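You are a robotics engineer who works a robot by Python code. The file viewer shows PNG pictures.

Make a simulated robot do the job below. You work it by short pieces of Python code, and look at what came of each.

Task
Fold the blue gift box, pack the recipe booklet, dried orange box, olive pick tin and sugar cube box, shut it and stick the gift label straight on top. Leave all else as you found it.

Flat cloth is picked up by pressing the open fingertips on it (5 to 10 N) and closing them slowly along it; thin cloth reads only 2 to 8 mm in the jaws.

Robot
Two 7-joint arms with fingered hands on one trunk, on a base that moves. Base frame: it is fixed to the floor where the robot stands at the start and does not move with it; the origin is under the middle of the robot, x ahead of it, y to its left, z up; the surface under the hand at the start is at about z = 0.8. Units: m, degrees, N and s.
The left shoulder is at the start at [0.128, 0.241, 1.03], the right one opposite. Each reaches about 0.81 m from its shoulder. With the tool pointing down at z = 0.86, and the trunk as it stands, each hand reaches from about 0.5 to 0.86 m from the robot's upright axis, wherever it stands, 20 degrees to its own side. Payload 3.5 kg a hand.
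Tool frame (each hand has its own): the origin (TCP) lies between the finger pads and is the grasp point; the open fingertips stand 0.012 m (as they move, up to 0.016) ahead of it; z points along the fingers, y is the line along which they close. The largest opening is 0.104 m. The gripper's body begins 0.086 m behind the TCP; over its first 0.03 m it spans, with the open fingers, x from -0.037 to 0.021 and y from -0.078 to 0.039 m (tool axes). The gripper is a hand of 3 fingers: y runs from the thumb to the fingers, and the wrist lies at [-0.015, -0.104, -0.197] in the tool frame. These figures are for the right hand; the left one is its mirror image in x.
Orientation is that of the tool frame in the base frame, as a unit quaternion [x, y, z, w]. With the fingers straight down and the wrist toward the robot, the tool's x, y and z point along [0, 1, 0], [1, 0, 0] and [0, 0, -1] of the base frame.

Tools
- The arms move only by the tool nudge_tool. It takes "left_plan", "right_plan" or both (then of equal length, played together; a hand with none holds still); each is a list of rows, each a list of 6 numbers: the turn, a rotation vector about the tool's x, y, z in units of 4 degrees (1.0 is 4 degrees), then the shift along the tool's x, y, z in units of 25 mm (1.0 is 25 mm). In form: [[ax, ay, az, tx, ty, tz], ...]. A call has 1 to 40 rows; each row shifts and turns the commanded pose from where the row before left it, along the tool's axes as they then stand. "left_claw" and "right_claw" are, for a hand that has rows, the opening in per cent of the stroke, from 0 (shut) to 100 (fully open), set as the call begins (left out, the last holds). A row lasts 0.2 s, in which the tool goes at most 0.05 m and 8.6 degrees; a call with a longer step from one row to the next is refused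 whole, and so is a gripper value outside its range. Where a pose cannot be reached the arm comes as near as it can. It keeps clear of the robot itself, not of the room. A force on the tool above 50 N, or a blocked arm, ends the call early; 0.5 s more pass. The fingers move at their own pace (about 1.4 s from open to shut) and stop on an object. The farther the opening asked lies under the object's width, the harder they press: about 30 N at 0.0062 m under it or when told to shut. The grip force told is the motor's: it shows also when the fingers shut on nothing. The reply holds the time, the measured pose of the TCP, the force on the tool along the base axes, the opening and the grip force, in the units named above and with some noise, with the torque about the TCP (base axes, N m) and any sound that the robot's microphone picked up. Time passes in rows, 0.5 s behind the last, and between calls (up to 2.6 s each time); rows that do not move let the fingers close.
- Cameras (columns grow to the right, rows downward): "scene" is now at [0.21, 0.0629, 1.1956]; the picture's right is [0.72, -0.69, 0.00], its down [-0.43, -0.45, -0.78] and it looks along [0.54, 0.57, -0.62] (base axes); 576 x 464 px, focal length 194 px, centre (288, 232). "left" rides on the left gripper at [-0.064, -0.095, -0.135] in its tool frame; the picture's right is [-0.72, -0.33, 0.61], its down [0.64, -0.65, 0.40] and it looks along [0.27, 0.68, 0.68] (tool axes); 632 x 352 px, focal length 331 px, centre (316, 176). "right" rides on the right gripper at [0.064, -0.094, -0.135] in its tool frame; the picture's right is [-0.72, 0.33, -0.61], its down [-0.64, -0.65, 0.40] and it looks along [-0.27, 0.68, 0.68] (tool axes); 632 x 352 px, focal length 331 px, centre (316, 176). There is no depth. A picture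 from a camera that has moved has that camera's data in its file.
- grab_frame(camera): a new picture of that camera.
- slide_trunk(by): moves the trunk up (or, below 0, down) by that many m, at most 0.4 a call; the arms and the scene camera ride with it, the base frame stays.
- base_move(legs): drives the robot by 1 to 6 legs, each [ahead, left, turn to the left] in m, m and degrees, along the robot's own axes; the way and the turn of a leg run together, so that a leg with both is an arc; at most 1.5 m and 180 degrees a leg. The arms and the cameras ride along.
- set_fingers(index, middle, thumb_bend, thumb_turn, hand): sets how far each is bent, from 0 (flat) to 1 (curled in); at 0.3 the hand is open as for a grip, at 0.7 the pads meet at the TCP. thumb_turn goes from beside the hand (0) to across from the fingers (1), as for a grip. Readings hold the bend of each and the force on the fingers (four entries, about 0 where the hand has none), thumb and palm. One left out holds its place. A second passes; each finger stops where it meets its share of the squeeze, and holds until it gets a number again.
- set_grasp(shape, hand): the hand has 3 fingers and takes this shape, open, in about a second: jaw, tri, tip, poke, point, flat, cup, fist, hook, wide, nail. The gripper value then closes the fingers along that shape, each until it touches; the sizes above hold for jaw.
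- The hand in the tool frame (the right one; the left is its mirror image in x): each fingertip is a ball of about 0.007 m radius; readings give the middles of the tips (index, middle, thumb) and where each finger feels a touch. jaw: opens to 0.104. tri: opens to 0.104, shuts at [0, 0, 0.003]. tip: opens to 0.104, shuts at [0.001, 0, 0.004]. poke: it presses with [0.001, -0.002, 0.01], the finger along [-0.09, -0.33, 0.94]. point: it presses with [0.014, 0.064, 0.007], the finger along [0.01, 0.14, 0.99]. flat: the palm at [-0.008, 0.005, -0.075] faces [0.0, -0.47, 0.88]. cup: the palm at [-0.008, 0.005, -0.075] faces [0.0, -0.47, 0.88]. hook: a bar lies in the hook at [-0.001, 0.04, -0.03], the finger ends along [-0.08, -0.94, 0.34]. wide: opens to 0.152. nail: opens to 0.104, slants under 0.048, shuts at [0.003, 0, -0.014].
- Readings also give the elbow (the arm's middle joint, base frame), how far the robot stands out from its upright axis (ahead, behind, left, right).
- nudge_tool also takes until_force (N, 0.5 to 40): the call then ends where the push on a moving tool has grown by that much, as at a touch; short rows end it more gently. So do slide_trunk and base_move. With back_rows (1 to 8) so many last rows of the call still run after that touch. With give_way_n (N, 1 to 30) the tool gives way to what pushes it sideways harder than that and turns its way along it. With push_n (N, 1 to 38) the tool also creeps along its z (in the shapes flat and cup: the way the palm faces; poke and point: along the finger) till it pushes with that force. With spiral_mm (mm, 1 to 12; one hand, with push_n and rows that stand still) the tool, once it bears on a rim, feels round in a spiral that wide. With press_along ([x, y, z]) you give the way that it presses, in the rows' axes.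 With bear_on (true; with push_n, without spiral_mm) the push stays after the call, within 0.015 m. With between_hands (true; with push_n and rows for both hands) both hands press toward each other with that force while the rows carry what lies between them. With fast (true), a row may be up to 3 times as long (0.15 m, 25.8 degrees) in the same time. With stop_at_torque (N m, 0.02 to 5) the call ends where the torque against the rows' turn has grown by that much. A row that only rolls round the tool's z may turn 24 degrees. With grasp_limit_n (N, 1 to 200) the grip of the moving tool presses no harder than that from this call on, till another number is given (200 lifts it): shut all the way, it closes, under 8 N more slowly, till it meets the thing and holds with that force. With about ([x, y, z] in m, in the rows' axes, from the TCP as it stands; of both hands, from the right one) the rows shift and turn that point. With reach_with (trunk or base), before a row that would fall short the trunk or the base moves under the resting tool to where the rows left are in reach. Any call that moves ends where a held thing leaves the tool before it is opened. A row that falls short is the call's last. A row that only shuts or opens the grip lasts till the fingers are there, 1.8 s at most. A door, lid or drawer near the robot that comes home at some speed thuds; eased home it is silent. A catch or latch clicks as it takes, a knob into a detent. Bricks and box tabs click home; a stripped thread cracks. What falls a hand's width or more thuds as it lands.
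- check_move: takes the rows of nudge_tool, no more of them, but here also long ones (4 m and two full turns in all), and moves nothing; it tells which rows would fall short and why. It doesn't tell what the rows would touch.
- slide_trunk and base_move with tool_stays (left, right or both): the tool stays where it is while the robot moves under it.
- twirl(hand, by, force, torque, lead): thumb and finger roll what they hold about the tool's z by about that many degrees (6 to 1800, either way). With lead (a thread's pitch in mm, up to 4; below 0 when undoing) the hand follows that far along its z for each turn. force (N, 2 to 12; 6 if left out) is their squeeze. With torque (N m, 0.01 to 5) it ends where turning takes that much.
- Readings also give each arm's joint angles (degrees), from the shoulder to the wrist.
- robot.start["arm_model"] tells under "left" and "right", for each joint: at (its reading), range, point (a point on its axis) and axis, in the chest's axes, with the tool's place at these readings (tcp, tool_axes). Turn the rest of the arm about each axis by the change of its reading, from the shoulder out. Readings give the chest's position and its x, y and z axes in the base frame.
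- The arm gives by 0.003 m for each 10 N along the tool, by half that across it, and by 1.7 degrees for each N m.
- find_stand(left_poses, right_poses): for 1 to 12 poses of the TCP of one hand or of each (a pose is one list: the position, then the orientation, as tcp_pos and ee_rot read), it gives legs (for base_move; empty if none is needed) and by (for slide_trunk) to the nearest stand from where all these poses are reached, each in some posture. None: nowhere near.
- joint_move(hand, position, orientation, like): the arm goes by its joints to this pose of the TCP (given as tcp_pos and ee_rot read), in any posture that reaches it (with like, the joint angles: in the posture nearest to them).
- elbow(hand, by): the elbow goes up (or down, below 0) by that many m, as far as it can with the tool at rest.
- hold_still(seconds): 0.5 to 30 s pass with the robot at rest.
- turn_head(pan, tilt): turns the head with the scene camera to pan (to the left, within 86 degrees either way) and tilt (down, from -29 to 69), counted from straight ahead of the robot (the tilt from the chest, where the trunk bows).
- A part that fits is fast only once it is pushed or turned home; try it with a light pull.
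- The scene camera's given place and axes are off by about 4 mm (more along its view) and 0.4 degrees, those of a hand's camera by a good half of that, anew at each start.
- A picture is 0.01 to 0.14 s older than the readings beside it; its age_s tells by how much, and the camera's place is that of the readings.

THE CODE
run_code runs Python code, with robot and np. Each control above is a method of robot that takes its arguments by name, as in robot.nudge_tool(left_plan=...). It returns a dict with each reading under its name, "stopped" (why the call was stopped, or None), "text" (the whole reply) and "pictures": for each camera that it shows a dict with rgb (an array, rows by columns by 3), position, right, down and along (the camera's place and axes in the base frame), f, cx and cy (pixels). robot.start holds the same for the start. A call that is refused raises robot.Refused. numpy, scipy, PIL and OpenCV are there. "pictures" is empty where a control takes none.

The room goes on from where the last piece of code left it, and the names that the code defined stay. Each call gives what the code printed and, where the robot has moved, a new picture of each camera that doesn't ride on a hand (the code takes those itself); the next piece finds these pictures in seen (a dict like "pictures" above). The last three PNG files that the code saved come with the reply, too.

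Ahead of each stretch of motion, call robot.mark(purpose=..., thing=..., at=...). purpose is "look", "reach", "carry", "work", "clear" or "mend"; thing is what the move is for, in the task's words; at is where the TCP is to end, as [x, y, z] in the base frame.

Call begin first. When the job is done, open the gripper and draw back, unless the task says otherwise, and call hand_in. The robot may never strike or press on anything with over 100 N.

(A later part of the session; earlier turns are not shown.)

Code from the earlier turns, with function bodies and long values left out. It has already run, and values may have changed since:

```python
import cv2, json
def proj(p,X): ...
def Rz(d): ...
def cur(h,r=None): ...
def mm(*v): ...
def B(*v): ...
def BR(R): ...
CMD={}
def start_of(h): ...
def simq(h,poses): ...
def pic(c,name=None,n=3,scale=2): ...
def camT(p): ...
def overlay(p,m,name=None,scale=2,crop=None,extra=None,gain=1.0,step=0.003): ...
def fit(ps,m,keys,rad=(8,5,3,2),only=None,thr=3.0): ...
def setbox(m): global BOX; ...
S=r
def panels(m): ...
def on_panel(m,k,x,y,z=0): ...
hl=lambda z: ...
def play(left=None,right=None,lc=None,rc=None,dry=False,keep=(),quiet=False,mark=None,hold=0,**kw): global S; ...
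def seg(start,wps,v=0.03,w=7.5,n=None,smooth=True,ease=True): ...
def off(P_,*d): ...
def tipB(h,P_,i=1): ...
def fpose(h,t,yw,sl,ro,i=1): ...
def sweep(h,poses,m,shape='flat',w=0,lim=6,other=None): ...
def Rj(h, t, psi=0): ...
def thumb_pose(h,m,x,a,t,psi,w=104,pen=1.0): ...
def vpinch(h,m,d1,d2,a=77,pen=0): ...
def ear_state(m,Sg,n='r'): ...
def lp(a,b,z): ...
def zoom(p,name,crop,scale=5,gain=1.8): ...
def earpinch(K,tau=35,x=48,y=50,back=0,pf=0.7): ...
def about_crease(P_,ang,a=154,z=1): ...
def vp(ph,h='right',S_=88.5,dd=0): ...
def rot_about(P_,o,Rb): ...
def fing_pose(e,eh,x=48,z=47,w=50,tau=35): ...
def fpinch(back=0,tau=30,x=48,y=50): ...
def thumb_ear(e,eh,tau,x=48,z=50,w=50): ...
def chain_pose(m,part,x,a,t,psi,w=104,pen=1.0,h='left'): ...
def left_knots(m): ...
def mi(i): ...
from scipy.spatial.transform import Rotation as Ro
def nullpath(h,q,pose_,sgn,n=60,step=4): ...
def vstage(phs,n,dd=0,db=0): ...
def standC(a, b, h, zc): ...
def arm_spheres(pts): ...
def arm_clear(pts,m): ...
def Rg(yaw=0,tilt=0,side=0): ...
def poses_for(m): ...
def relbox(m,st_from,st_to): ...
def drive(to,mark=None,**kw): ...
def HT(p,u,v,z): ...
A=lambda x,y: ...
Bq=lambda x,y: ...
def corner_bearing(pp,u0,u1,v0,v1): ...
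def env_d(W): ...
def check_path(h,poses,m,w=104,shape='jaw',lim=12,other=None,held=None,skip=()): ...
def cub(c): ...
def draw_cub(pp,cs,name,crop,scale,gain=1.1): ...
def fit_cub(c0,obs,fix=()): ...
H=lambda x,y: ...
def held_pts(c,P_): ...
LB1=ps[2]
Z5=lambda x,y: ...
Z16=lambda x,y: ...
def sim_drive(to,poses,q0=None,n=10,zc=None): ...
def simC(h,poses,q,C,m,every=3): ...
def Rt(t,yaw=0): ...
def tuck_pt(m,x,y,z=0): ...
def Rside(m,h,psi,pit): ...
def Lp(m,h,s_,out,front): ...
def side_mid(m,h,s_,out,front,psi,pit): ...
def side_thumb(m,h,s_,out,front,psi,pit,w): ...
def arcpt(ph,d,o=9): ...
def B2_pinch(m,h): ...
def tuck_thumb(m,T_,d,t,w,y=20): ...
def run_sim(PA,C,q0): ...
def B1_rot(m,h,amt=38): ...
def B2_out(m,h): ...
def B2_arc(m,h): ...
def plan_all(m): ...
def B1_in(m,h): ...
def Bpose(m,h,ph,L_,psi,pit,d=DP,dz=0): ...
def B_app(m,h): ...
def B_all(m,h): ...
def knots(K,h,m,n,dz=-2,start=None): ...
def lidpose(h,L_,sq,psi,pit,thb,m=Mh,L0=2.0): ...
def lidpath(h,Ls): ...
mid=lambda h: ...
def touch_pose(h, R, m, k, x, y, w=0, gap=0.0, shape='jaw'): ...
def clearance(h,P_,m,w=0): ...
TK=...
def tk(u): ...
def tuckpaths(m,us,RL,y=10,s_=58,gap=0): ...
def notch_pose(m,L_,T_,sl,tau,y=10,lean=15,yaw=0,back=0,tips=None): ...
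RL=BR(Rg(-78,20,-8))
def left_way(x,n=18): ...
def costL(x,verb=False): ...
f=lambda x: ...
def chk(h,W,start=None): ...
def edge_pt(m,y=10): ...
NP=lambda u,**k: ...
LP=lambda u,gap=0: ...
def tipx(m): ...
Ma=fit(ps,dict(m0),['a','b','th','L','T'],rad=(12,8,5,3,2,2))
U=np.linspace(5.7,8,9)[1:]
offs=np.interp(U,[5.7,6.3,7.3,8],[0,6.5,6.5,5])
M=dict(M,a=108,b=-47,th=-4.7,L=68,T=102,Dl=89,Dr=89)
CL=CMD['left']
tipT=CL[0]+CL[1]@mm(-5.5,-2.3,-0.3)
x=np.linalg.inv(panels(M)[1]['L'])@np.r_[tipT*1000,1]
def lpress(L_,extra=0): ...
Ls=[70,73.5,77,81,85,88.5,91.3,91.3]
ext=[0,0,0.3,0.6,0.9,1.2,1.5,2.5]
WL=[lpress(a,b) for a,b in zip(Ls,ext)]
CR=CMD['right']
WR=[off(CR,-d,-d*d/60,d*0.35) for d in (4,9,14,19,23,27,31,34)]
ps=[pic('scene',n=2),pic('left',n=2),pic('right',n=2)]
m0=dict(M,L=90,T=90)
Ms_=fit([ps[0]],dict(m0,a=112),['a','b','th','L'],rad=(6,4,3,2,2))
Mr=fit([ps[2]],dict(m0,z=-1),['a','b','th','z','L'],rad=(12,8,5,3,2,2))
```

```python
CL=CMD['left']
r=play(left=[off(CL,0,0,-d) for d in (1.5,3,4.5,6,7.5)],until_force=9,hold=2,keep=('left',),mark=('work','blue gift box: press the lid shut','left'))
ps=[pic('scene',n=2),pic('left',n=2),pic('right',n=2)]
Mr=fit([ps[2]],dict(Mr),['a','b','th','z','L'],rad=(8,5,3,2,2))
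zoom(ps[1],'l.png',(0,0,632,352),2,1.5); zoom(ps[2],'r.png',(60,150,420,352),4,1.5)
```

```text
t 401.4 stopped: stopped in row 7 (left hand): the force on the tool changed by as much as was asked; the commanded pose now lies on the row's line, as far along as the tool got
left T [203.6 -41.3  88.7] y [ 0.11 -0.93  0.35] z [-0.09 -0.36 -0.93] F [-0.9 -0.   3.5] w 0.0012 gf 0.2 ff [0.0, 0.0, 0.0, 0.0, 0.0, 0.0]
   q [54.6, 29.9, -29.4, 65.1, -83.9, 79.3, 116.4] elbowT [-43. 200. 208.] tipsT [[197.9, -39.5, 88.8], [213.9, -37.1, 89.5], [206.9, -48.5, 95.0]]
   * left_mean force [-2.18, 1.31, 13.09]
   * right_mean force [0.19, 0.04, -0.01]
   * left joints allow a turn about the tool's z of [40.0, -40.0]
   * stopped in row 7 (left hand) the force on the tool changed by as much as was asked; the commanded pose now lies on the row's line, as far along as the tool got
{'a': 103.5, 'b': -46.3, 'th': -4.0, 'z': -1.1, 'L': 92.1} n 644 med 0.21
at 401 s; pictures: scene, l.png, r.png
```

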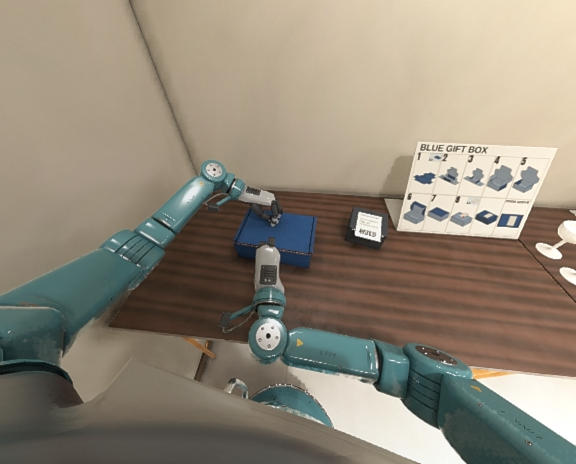

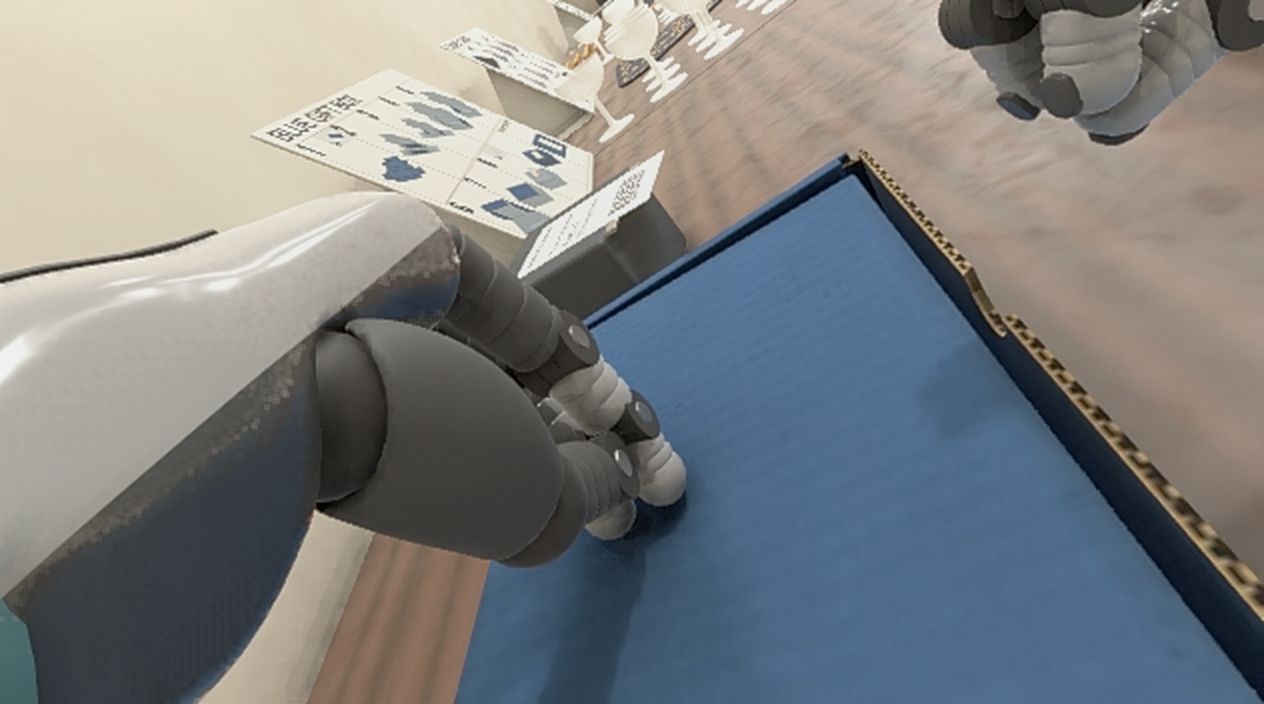

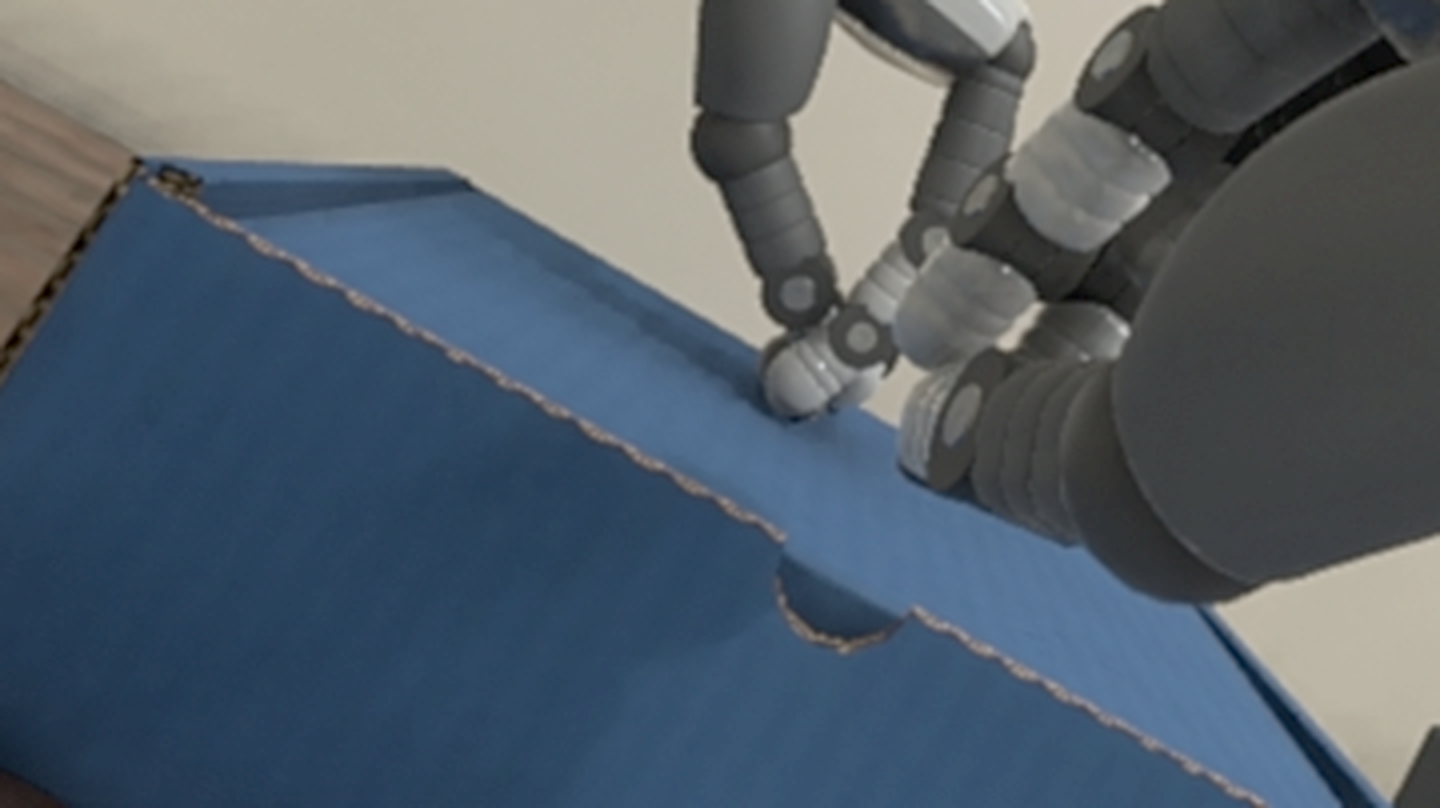

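```python
CL=start_of('left')
r=play(left=[off(CL,0,d*d/25,d) for d in (1,2,3.5,5.5,8,11)],keep=('left',),mark=('clear','blue gift box: the shut lid','left'))
ps=[pic('scene',n=2),pic('left',n=2),pic('right',n=2)]
Mr=fit([ps[2]],dict(Mr),['a','b','th','z','L'],rad=(8,5,3,2,2))
zoom(ps[1],'l.png',(0,0,632,352),2,1.5); zoom(ps[2],'r.png',(60,150,420,352),4,1.5)
```

```text
t 402.9 stopped: None
left T [203.5 -35.7  96.6] y [ 0.11 -0.93  0.35] z [-0.09 -0.36 -0.93] F [ 0.1 -0.4  0.1] w 0.0012 gf 0.0 ff [0.0, 0.1, 0.0, 0.0, 0.0, 0.0]
   q [55.2, 30.8, -29.1, 65.9, -83.3, 80.2, 117.3] elbowT [-45. 205. 213.] tipsT [[197.8, -33.9, 96.7], [213.9, -31.5, 97.4], [206.8, -42.8, 102.9]]
   * left joints allow a turn about the tool's z of [40.0, -40.0]
{'a': 103.7, 'b': -46.4, 'th': -3.9, 'z': -1.1, 'L': 92.1} n 651 med 0.23
at 403 s; pictures: scene, l.png, r.png
```

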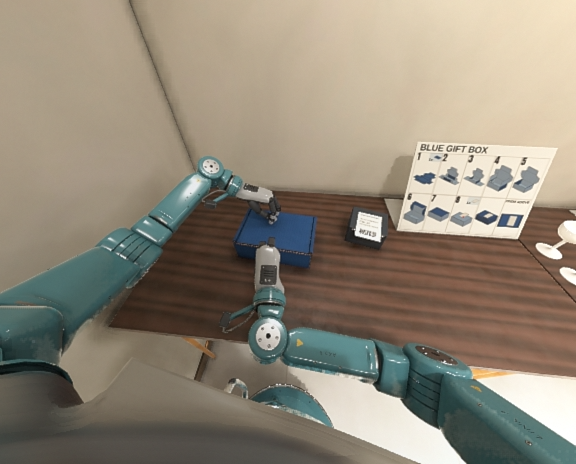

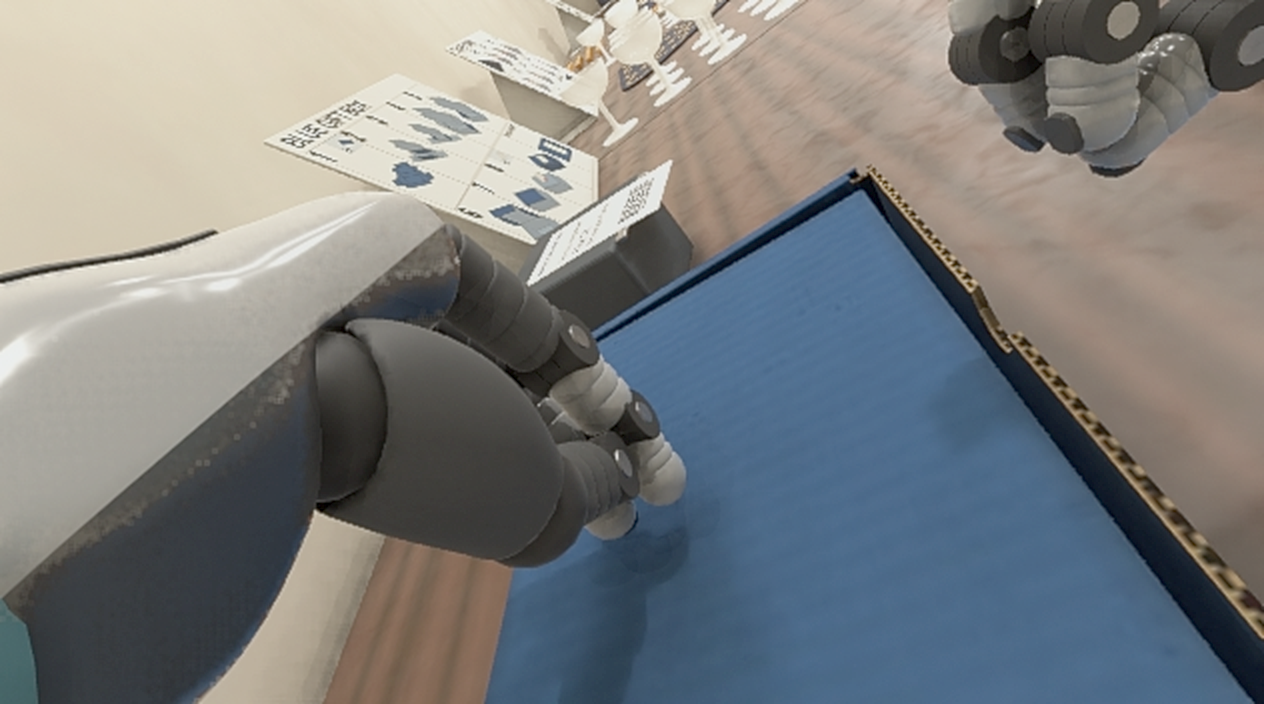

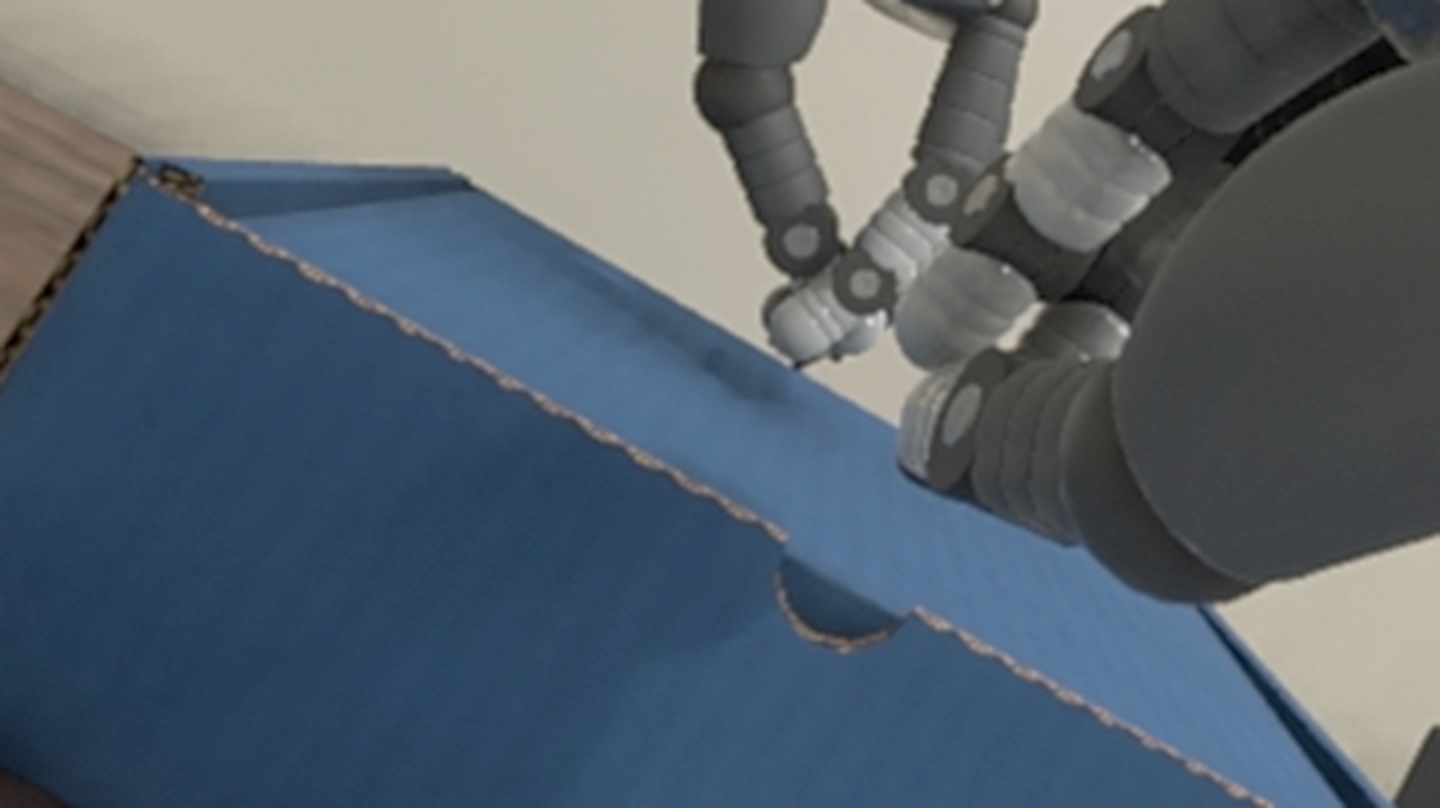

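```python
ps=[pic('scene',n=4),pic('left',n=4),pic('right',n=2)]
zoom(ps[0],'s.png',(335,195,405,260),14,1.3)
zoom(ps[1],'l.png',(240,60,370,190),8,1.8)
zoom(LB1,'r.png',(0,0,632,352),2,1.4)
```

```text
at 403 s; pictures: s.png, l.png, r.png
```

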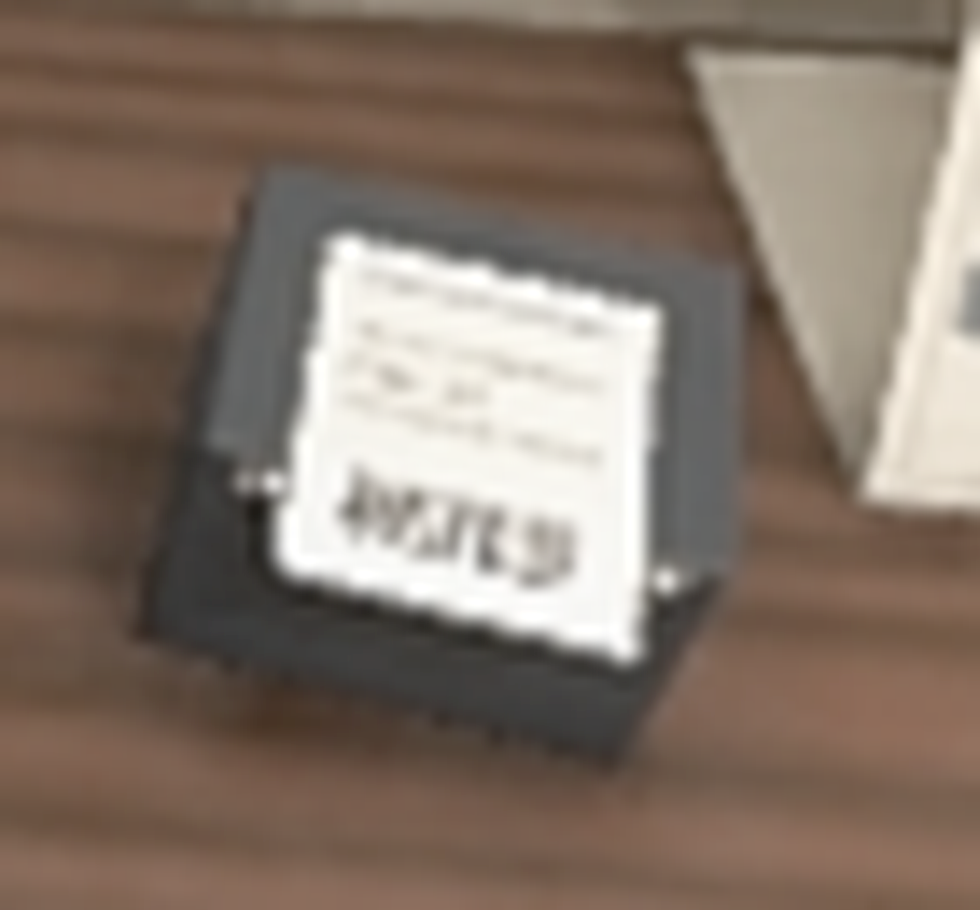

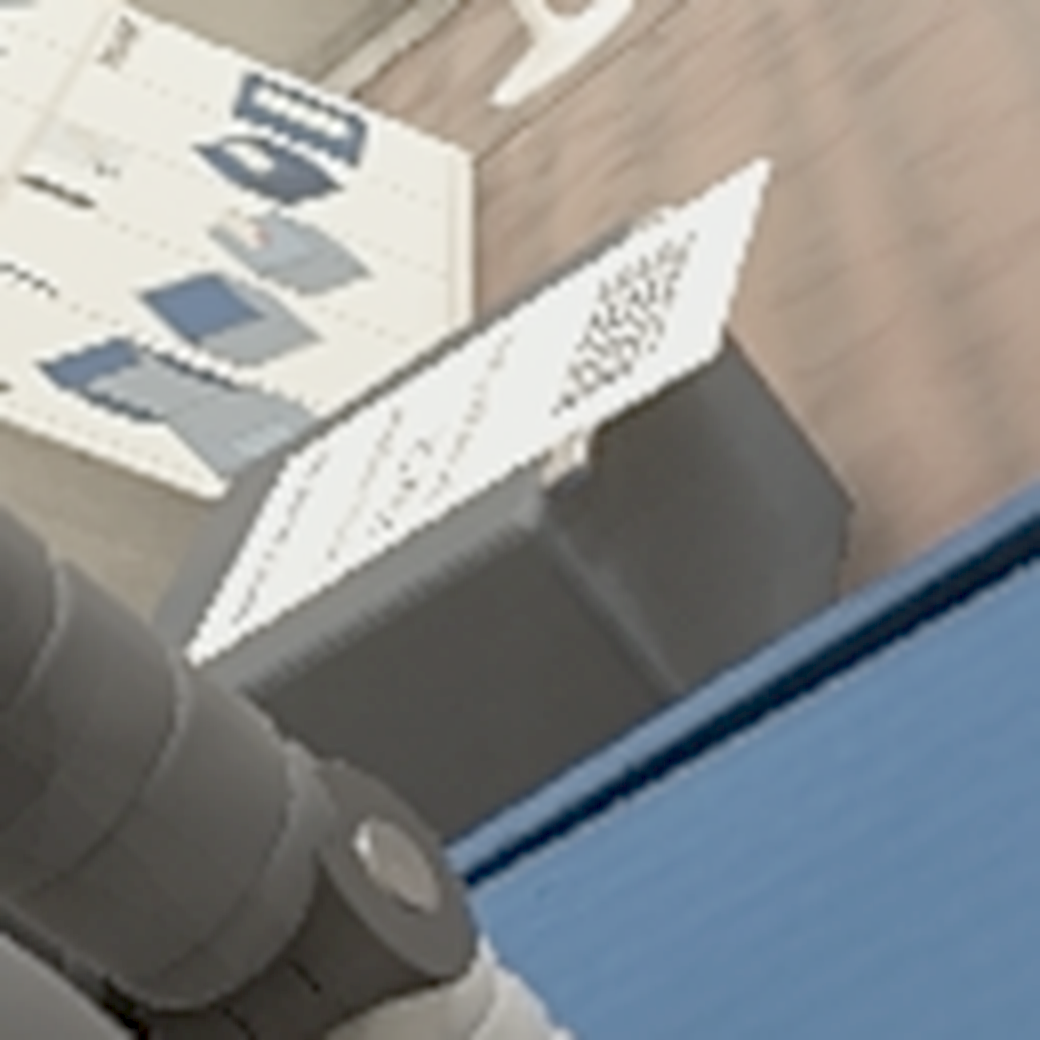

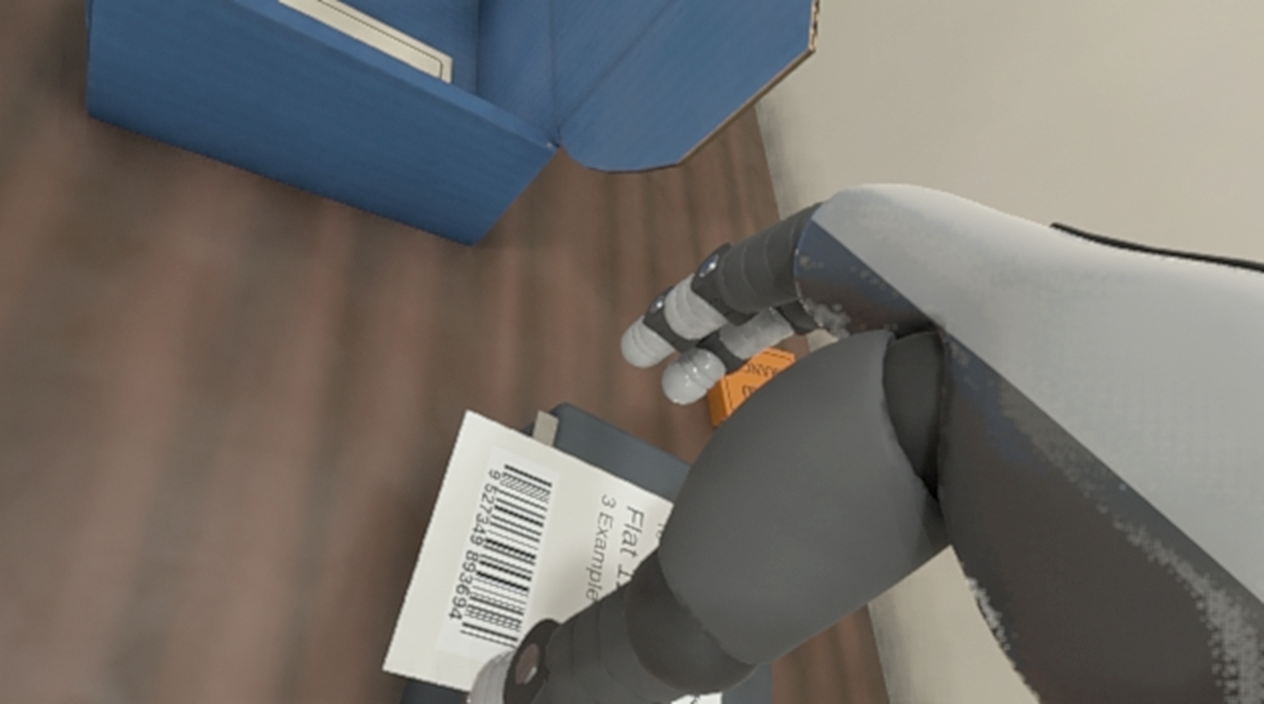

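```python
PS,PLf=ps[0],ps[1]
obs={'NL':[(PS,354.6,235.9),(PLf,330,104),(LB1,234,205)],'NR':[(PS,380.6,242.4),(PLf,336.1,79.6),(LB1,191.5,334)],'FR':[(PS,382.3,216.6),(PLf,276.25,117.1)],'FL':[(PS,358.4,211.4),(PLf,263.75,143.5)],'peel':[(PLf,313.1,113.7),(LB1,269,206)]}
def tri2(o):
    A_=np.zeros((3,3)); b_=np.zeros(3); rs=[]
    for p_,u,v in o:
        c=camT(p_); d=c['along']+c['right']*(u-c['cx'])/c['f']+c['down']*(v-c['cy'])/c['f']; d/=np.linalg.norm(d); Q=np.eye(3)-np.outer(d,d); A_+=Q; b_+=Q@c['position']; rs.append((Q,c['position']))
    X=np.linalg.solve(A_,b_); return X,[round(np.linalg.norm(Q@(X-o_))*1000,1) for Q,o_ in rs]
for k,o in obs.items():
    X,e=tri2(o); print(k,np.round(X*1000,1),e)
zoom(ps[0],'s.png',(395,185,545,245),8,1.0)
```

```text
NL [ 194.  -297.8   73.4] [np.float64(2.4), np.float64(2.9), np.float64(0.5)]
NR [ 176.3 -373.7   73.1] [np.float64(2.6), np.float64(3.8), np.float64(1.3)]
FR [ 289.4 -400.9   76. ] [np.float64(1.6), np.float64(1.6)]
FL [ 305.2 -322.8   76.8] [np.float64(0.6), np.float64(0.6)]
peel [ 218.5 -295.    78.2] [np.float64(1.3), np.float64(1.3)]
at 403 s; pictures: s.png
```

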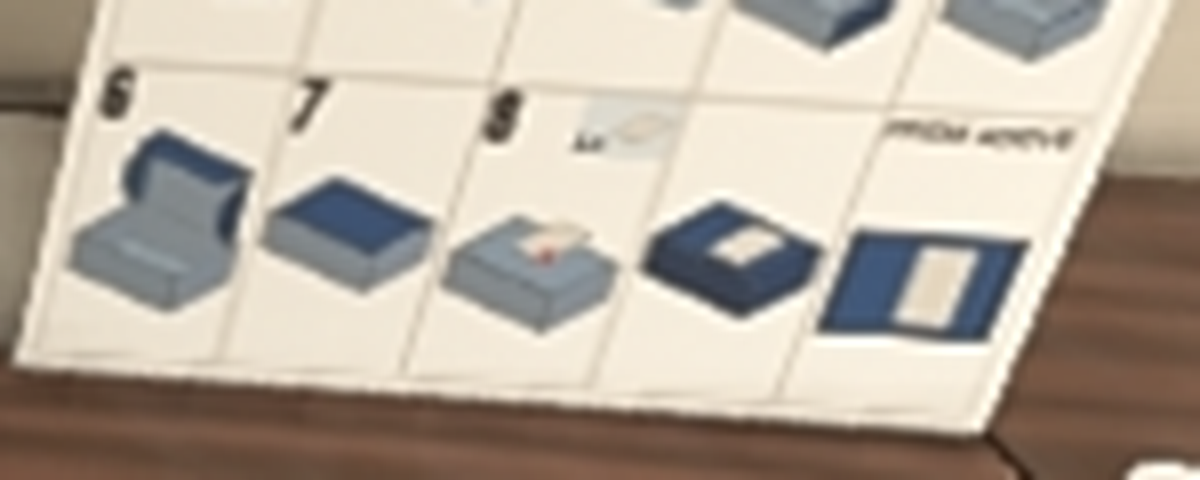

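```python
pp=pic('scene',n=8)
zoom(pp,'s.png',(468,203,532,233),18,1.0)
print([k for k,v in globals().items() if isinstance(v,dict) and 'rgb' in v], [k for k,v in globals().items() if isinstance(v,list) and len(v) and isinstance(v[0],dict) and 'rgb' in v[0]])
zoom(ps[1],'l.png',(245,55,305,105),18,1.0)
```

```text
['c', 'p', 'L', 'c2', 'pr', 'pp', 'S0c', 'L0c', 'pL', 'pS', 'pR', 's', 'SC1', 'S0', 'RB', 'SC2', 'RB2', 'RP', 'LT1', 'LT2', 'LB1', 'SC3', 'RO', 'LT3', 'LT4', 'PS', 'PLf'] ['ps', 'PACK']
at 403 s; pictures: s.png, l.png
```

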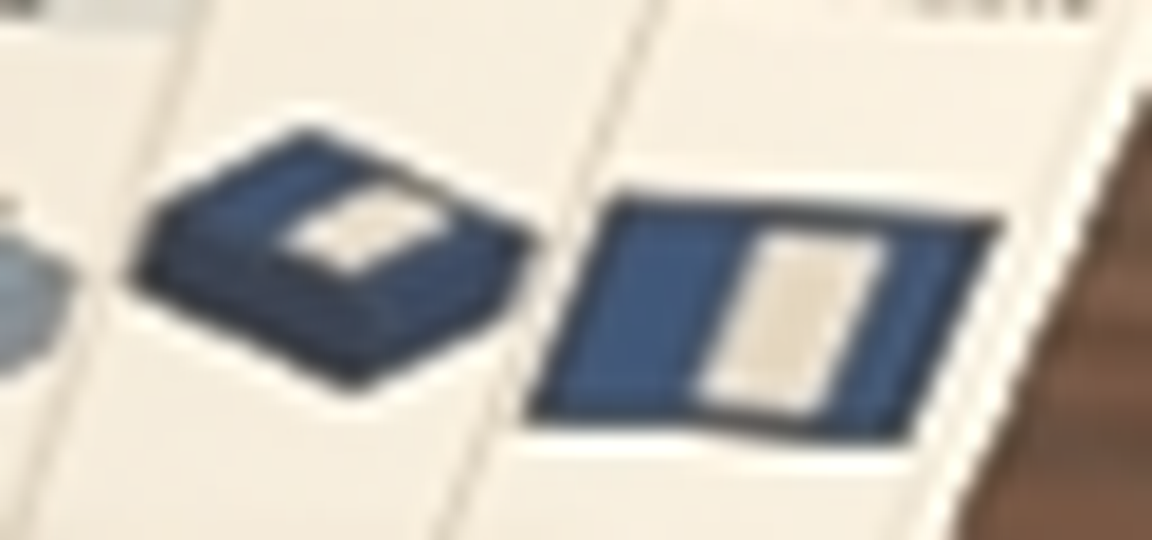

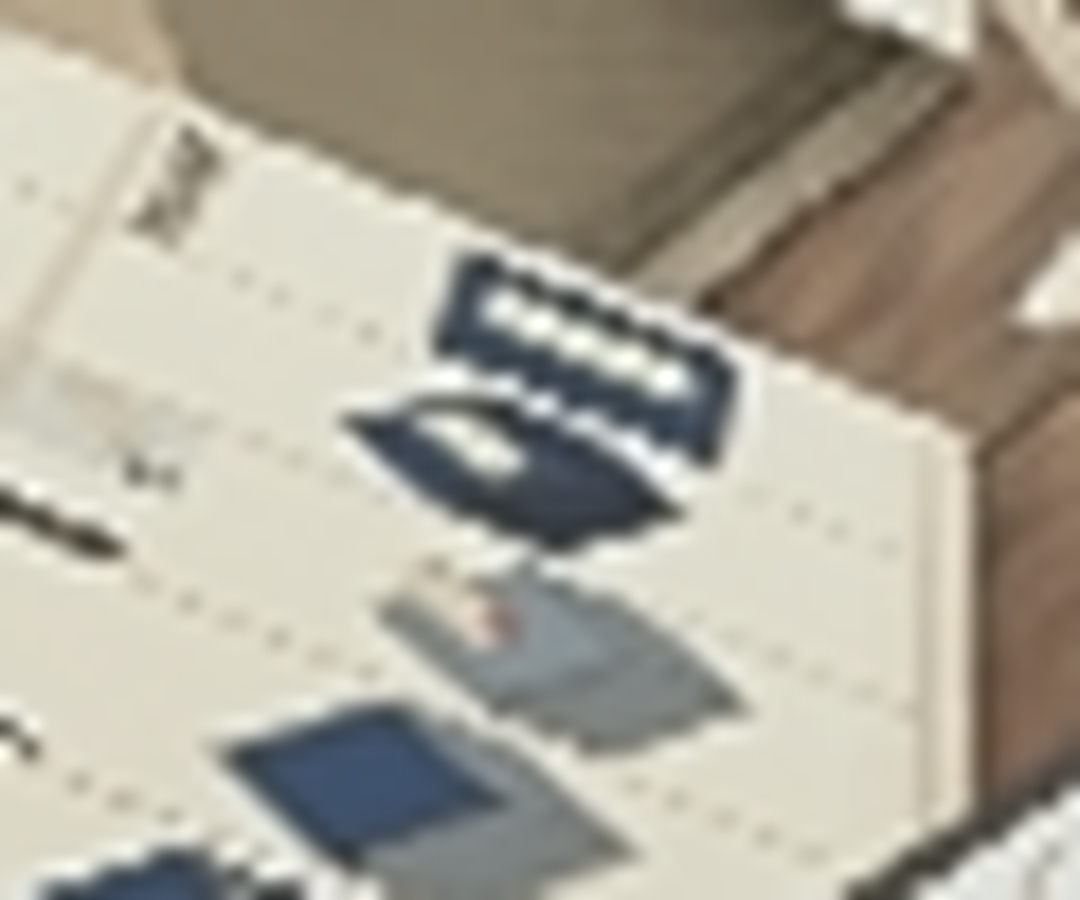

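```python
M=dict(M,a=107.5,b=-46.7,th=-4.5,L=92.5,T=88); setbox(M)
LBL=dict(o=mm(185.1,-335.7,74.5),th=-13.1)
def LB(*v): return LBL['o']+Rz(LBL['th'])@mm(*v)
def lab_pose(x,z=0,pit=26,y=0):
    R=Rg(LBL['th'],90-pit); return LB(x,y,z)-R@mm(-1,0,3),R
CR=start_of('right'); G=lab_pose(10); pre=lab_pose(-38,10,29)
rv=Ro.from_matrix(pre[1]@CR[1].T).as_rotvec(); f=lambda x:Ro.from_rotvec(rv*x).as_matrix()@CR[1]
WR=seg(CR,[(mm(78,-170,120),f(0.45)),(mm(108,-295,100),f(0.9)),pre],v=0.035)
app=seg(pre,[G],n=3)
CL=start_of('left'); RL2=BR(Rg(-80,14,-4))
WL=seg(CL,[(CL[0]+mm(8,-2,26),RL),(B(128,-12,138),RL2)],n=len(WR))
print(len(WR)); play(left=WL,right=WR,dry=True); print(chk('right',WR+app))
check_path('right',WR+app,M,w=30,lim=14); check_path('left',WL,M,w=10,lim=6)
print([np.round(q).astype(int).tolist() for q,_ in simq('right',WR+app)][::3])
```

```text
10
left model: err 0.0000 q [ 67.  25. -35.  61. -90.  81. 123.] elbow [-11. 173. 250.] wrist [249.  82. 304.]
right model: err 0.0000 q [ 47.  30. -85. 103. -59. -82. 102.] elbow [-199. -530.  163.] wrist [ -75. -290.   90.]
CHECK 10 rows: every row is in reach
left fingertips at the last pose, as now bent (base frame): [[0.537, 0.463, 0.938], [0.554, 0.466, 0.939], [0.547, 0.454, 0.944]]
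right fingertips at the last pose, as now bent (base frame): [[0.477, 0.202, 0.89], [0.474, 0.186, 0.891], [0.47, 0.196, 0.881]]
every row is in reach
right model: err 0.0000 q [ 50.  27. -85.  90. -61. -76. 110.] elbow [-180. -514.  166.] wrist [ -28. -301.   68.]
  11 [ 177. -333.   79.] {'env-thumbtip': 6}
  12 [ 192. -336.   76.] {'env-thumbtip': -7}
left model: err 0.0000 q [ 67.  25. -35.  61. -90.  81. 123.] elbow [-11. 173. 250.] wrist [249.  82. 304.]
right model: err 0.0000 q [ 50.  27. -85.  90. -61. -76. 110.] elbow [-180. -514.  166.] wrist [ -28. -301.   68.]
[[44, 0, -91, 100, -56, -82, 91], [44, 14, -90, 111, -58, -86, 89], [44, 27, -88, 114, -60, -86, 94], [47, 30, -85, 103, -59, -82, 102], [50, 27, -85, 90, -61, -76, 110]]
at 403 s; pictures: scene
```

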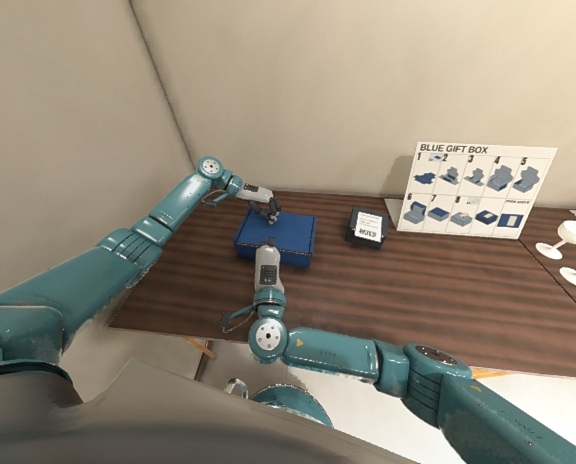

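```python
r=play(left=WL,right=WR,lc=14,rc=30,keep=('left','right'),mark=('reach','gift label','right'))
print(S['left_fingertips'],S['right_fingertips'],S['right_shape'])
ps=[pic('scene',n=2),pic('left',n=3),pic('right',n=4)]
def draw_lab(p_,pts,name,scale=2,crop=None,gain=1.2):
    crop=crop or (0,0,p_['rgb'].shape[1],p_['rgb'].shape[0]); zoom(p_,name,crop,scale,gain); im=cv2.imread(name); uv=(proj(camT(p_),np.array(pts))-crop[:2])*scale
    for i in range(len(uv)):
        a_,b_=uv[i],uv[(i+1)%len(uv)]
        for t in np.linspace(0,1,30): cv2.circle(im,tuple(int(round(x)) for x in a_+(b_-a_)*t),1,(0,0,255),-1)
    cv2.imwrite(name,im)
LC=[LB(0,39,0),LB(0,-39,0),LB(115,-39,0),LB(115,39,0)]
draw_lab(ps[2],LC,'r.png'); draw_lab(ps[1],LC,'l.png'); draw_lab(ps[0],LC,'s.png',5,(220,170,420,330))
```

```text
t 405.5 stopped: None
left T [234.3 -68.8 136.6] y [ 0.1  -0.96  0.24] z [-0.05 -0.25 -0.97] F [-0.5 -0.1  0. ] w 0.0078 gf 0.0 ff [0.1, 0.0, 0.1, 0.0, 0.0, 0.0]
   q [66.4, 25.6, -35.0, 60.8, -89.9, 81.1, 122.6] elbowT [-13. 174. 247.] tipsT [[228.6, -66.4, 138.5], [244.0, -64.2, 139.2], [236.0, -75.4, 143.5]]
right T [ 145.9 -327.8   89. ] y [ 0.48 -0.11  0.87] z [ 0.85 -0.2  -0.49] F [-0.2 -0.1  0.2] w 0.0307 gf 0.0 ff [0.0, 0.1, 0.0, 0.0, 0.0, 0.0]
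   q [46.1, 30.8, -84.4, 103.6, -58.6, -80.8, 101.5] elbowT [-201. -533.  165.] tipsT [[161.8, -325.6, 106.8], [157.7, -341.2, 107.3], [137.8, -326.2, 67.5]]
   * left joints allow a turn about the tool's z of [30.0, -60.0]
   * right joints allow a turn about the tool's z of [130.0, -310.0]
[[-0.0056, -0.0024, -0.0021], [0.0099, -0.0028, -0.0041], [0.0007, 0.0083, -0.0051]] [[0.0057, 0.0229, 0.0044], [-0.0104, 0.0231, 0.0037], [-0.0002, -0.0228, 0.0034]] jaw
at 408 s; pictures: scene, r.png, l.png, s.png
```

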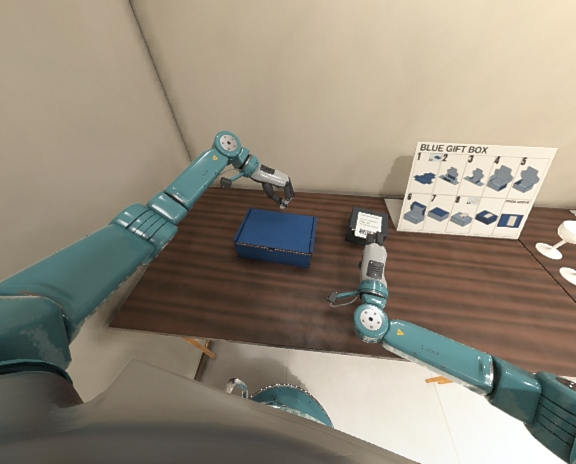

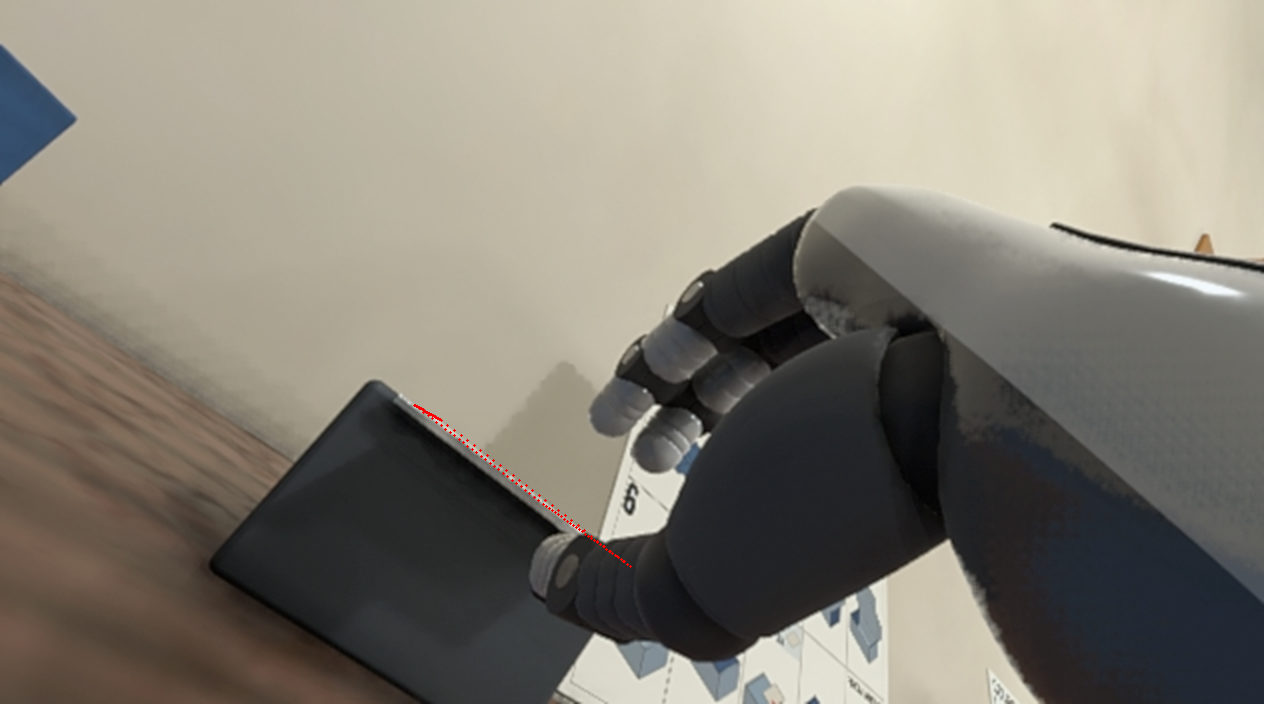

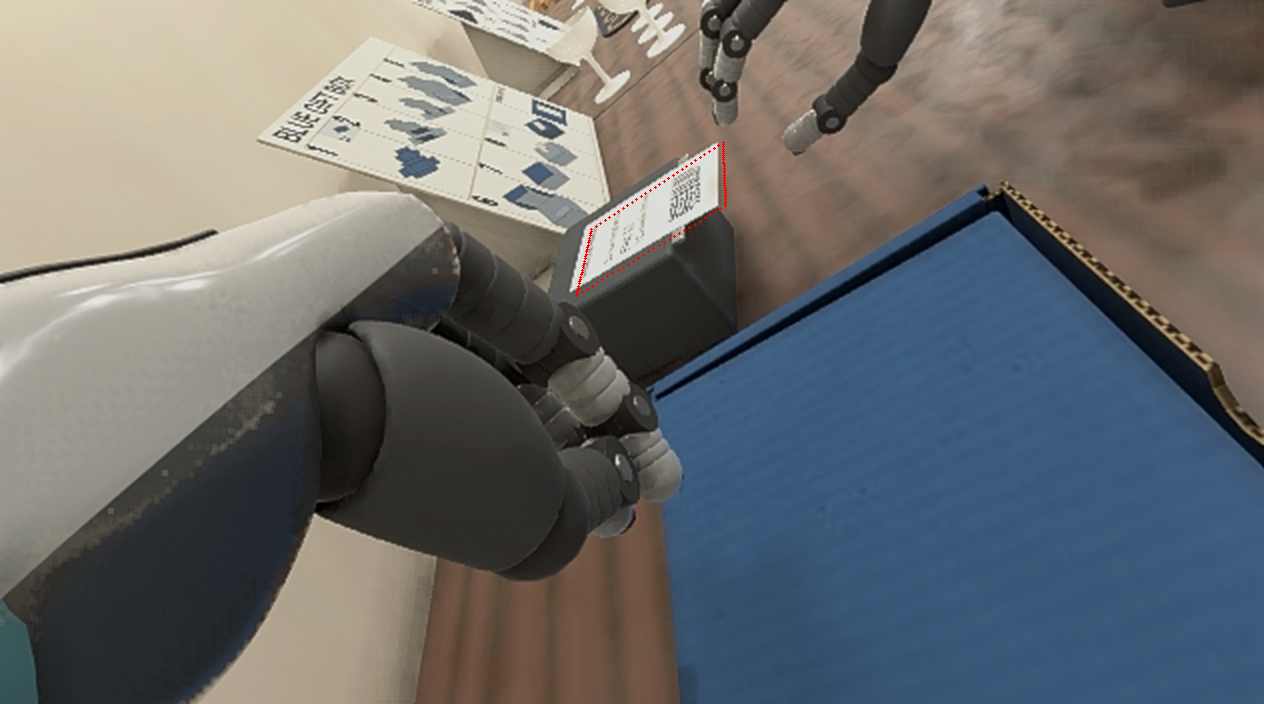

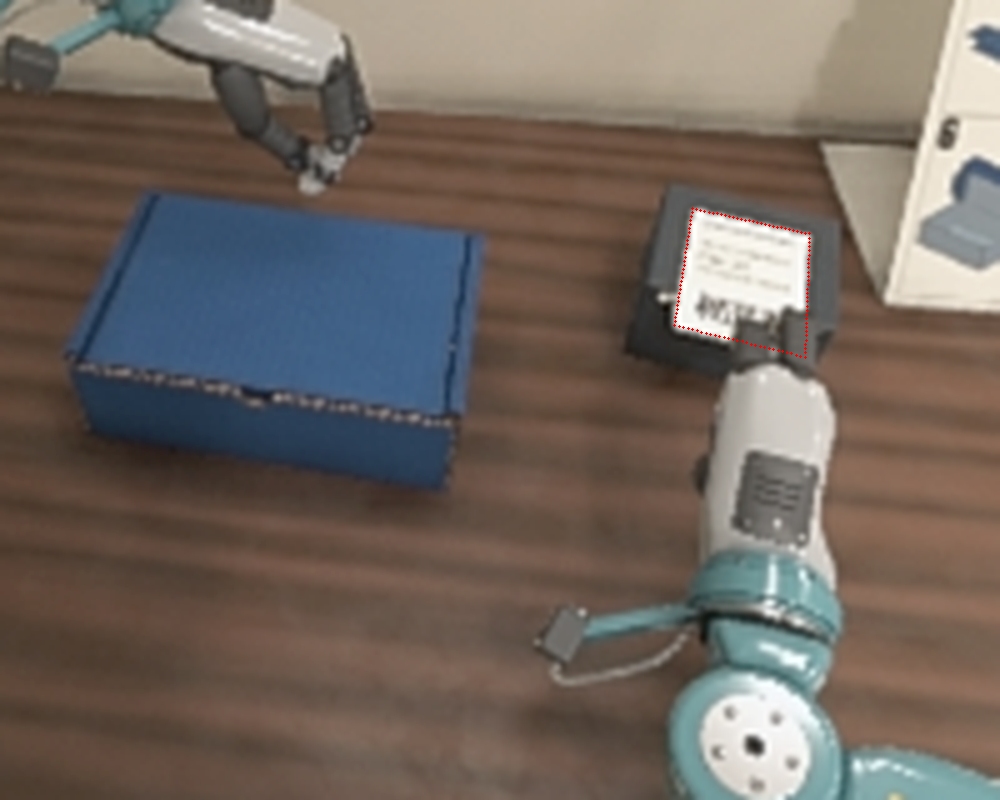

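```python
draw_lab(ps[2],LC[:2],'r.png',8,(180,180,330,300),1.6)
zoom(ps[2],'z.png',(180,180,330,300),8,1.6)
zoom(ps[1],'l.png',(310,10,450,140),8,1.5)
c=camT(ps[1]); P_,R_=cur('right'); print(np.round(proj(c,np.array(S['right_fingertips'])@R_.T+P_),1))
```

```text
[[365.   54.9]
 [364.7  48.4]
 [400.   67.5]]
at 408 s; pictures: r.png, z.png, l.png
```

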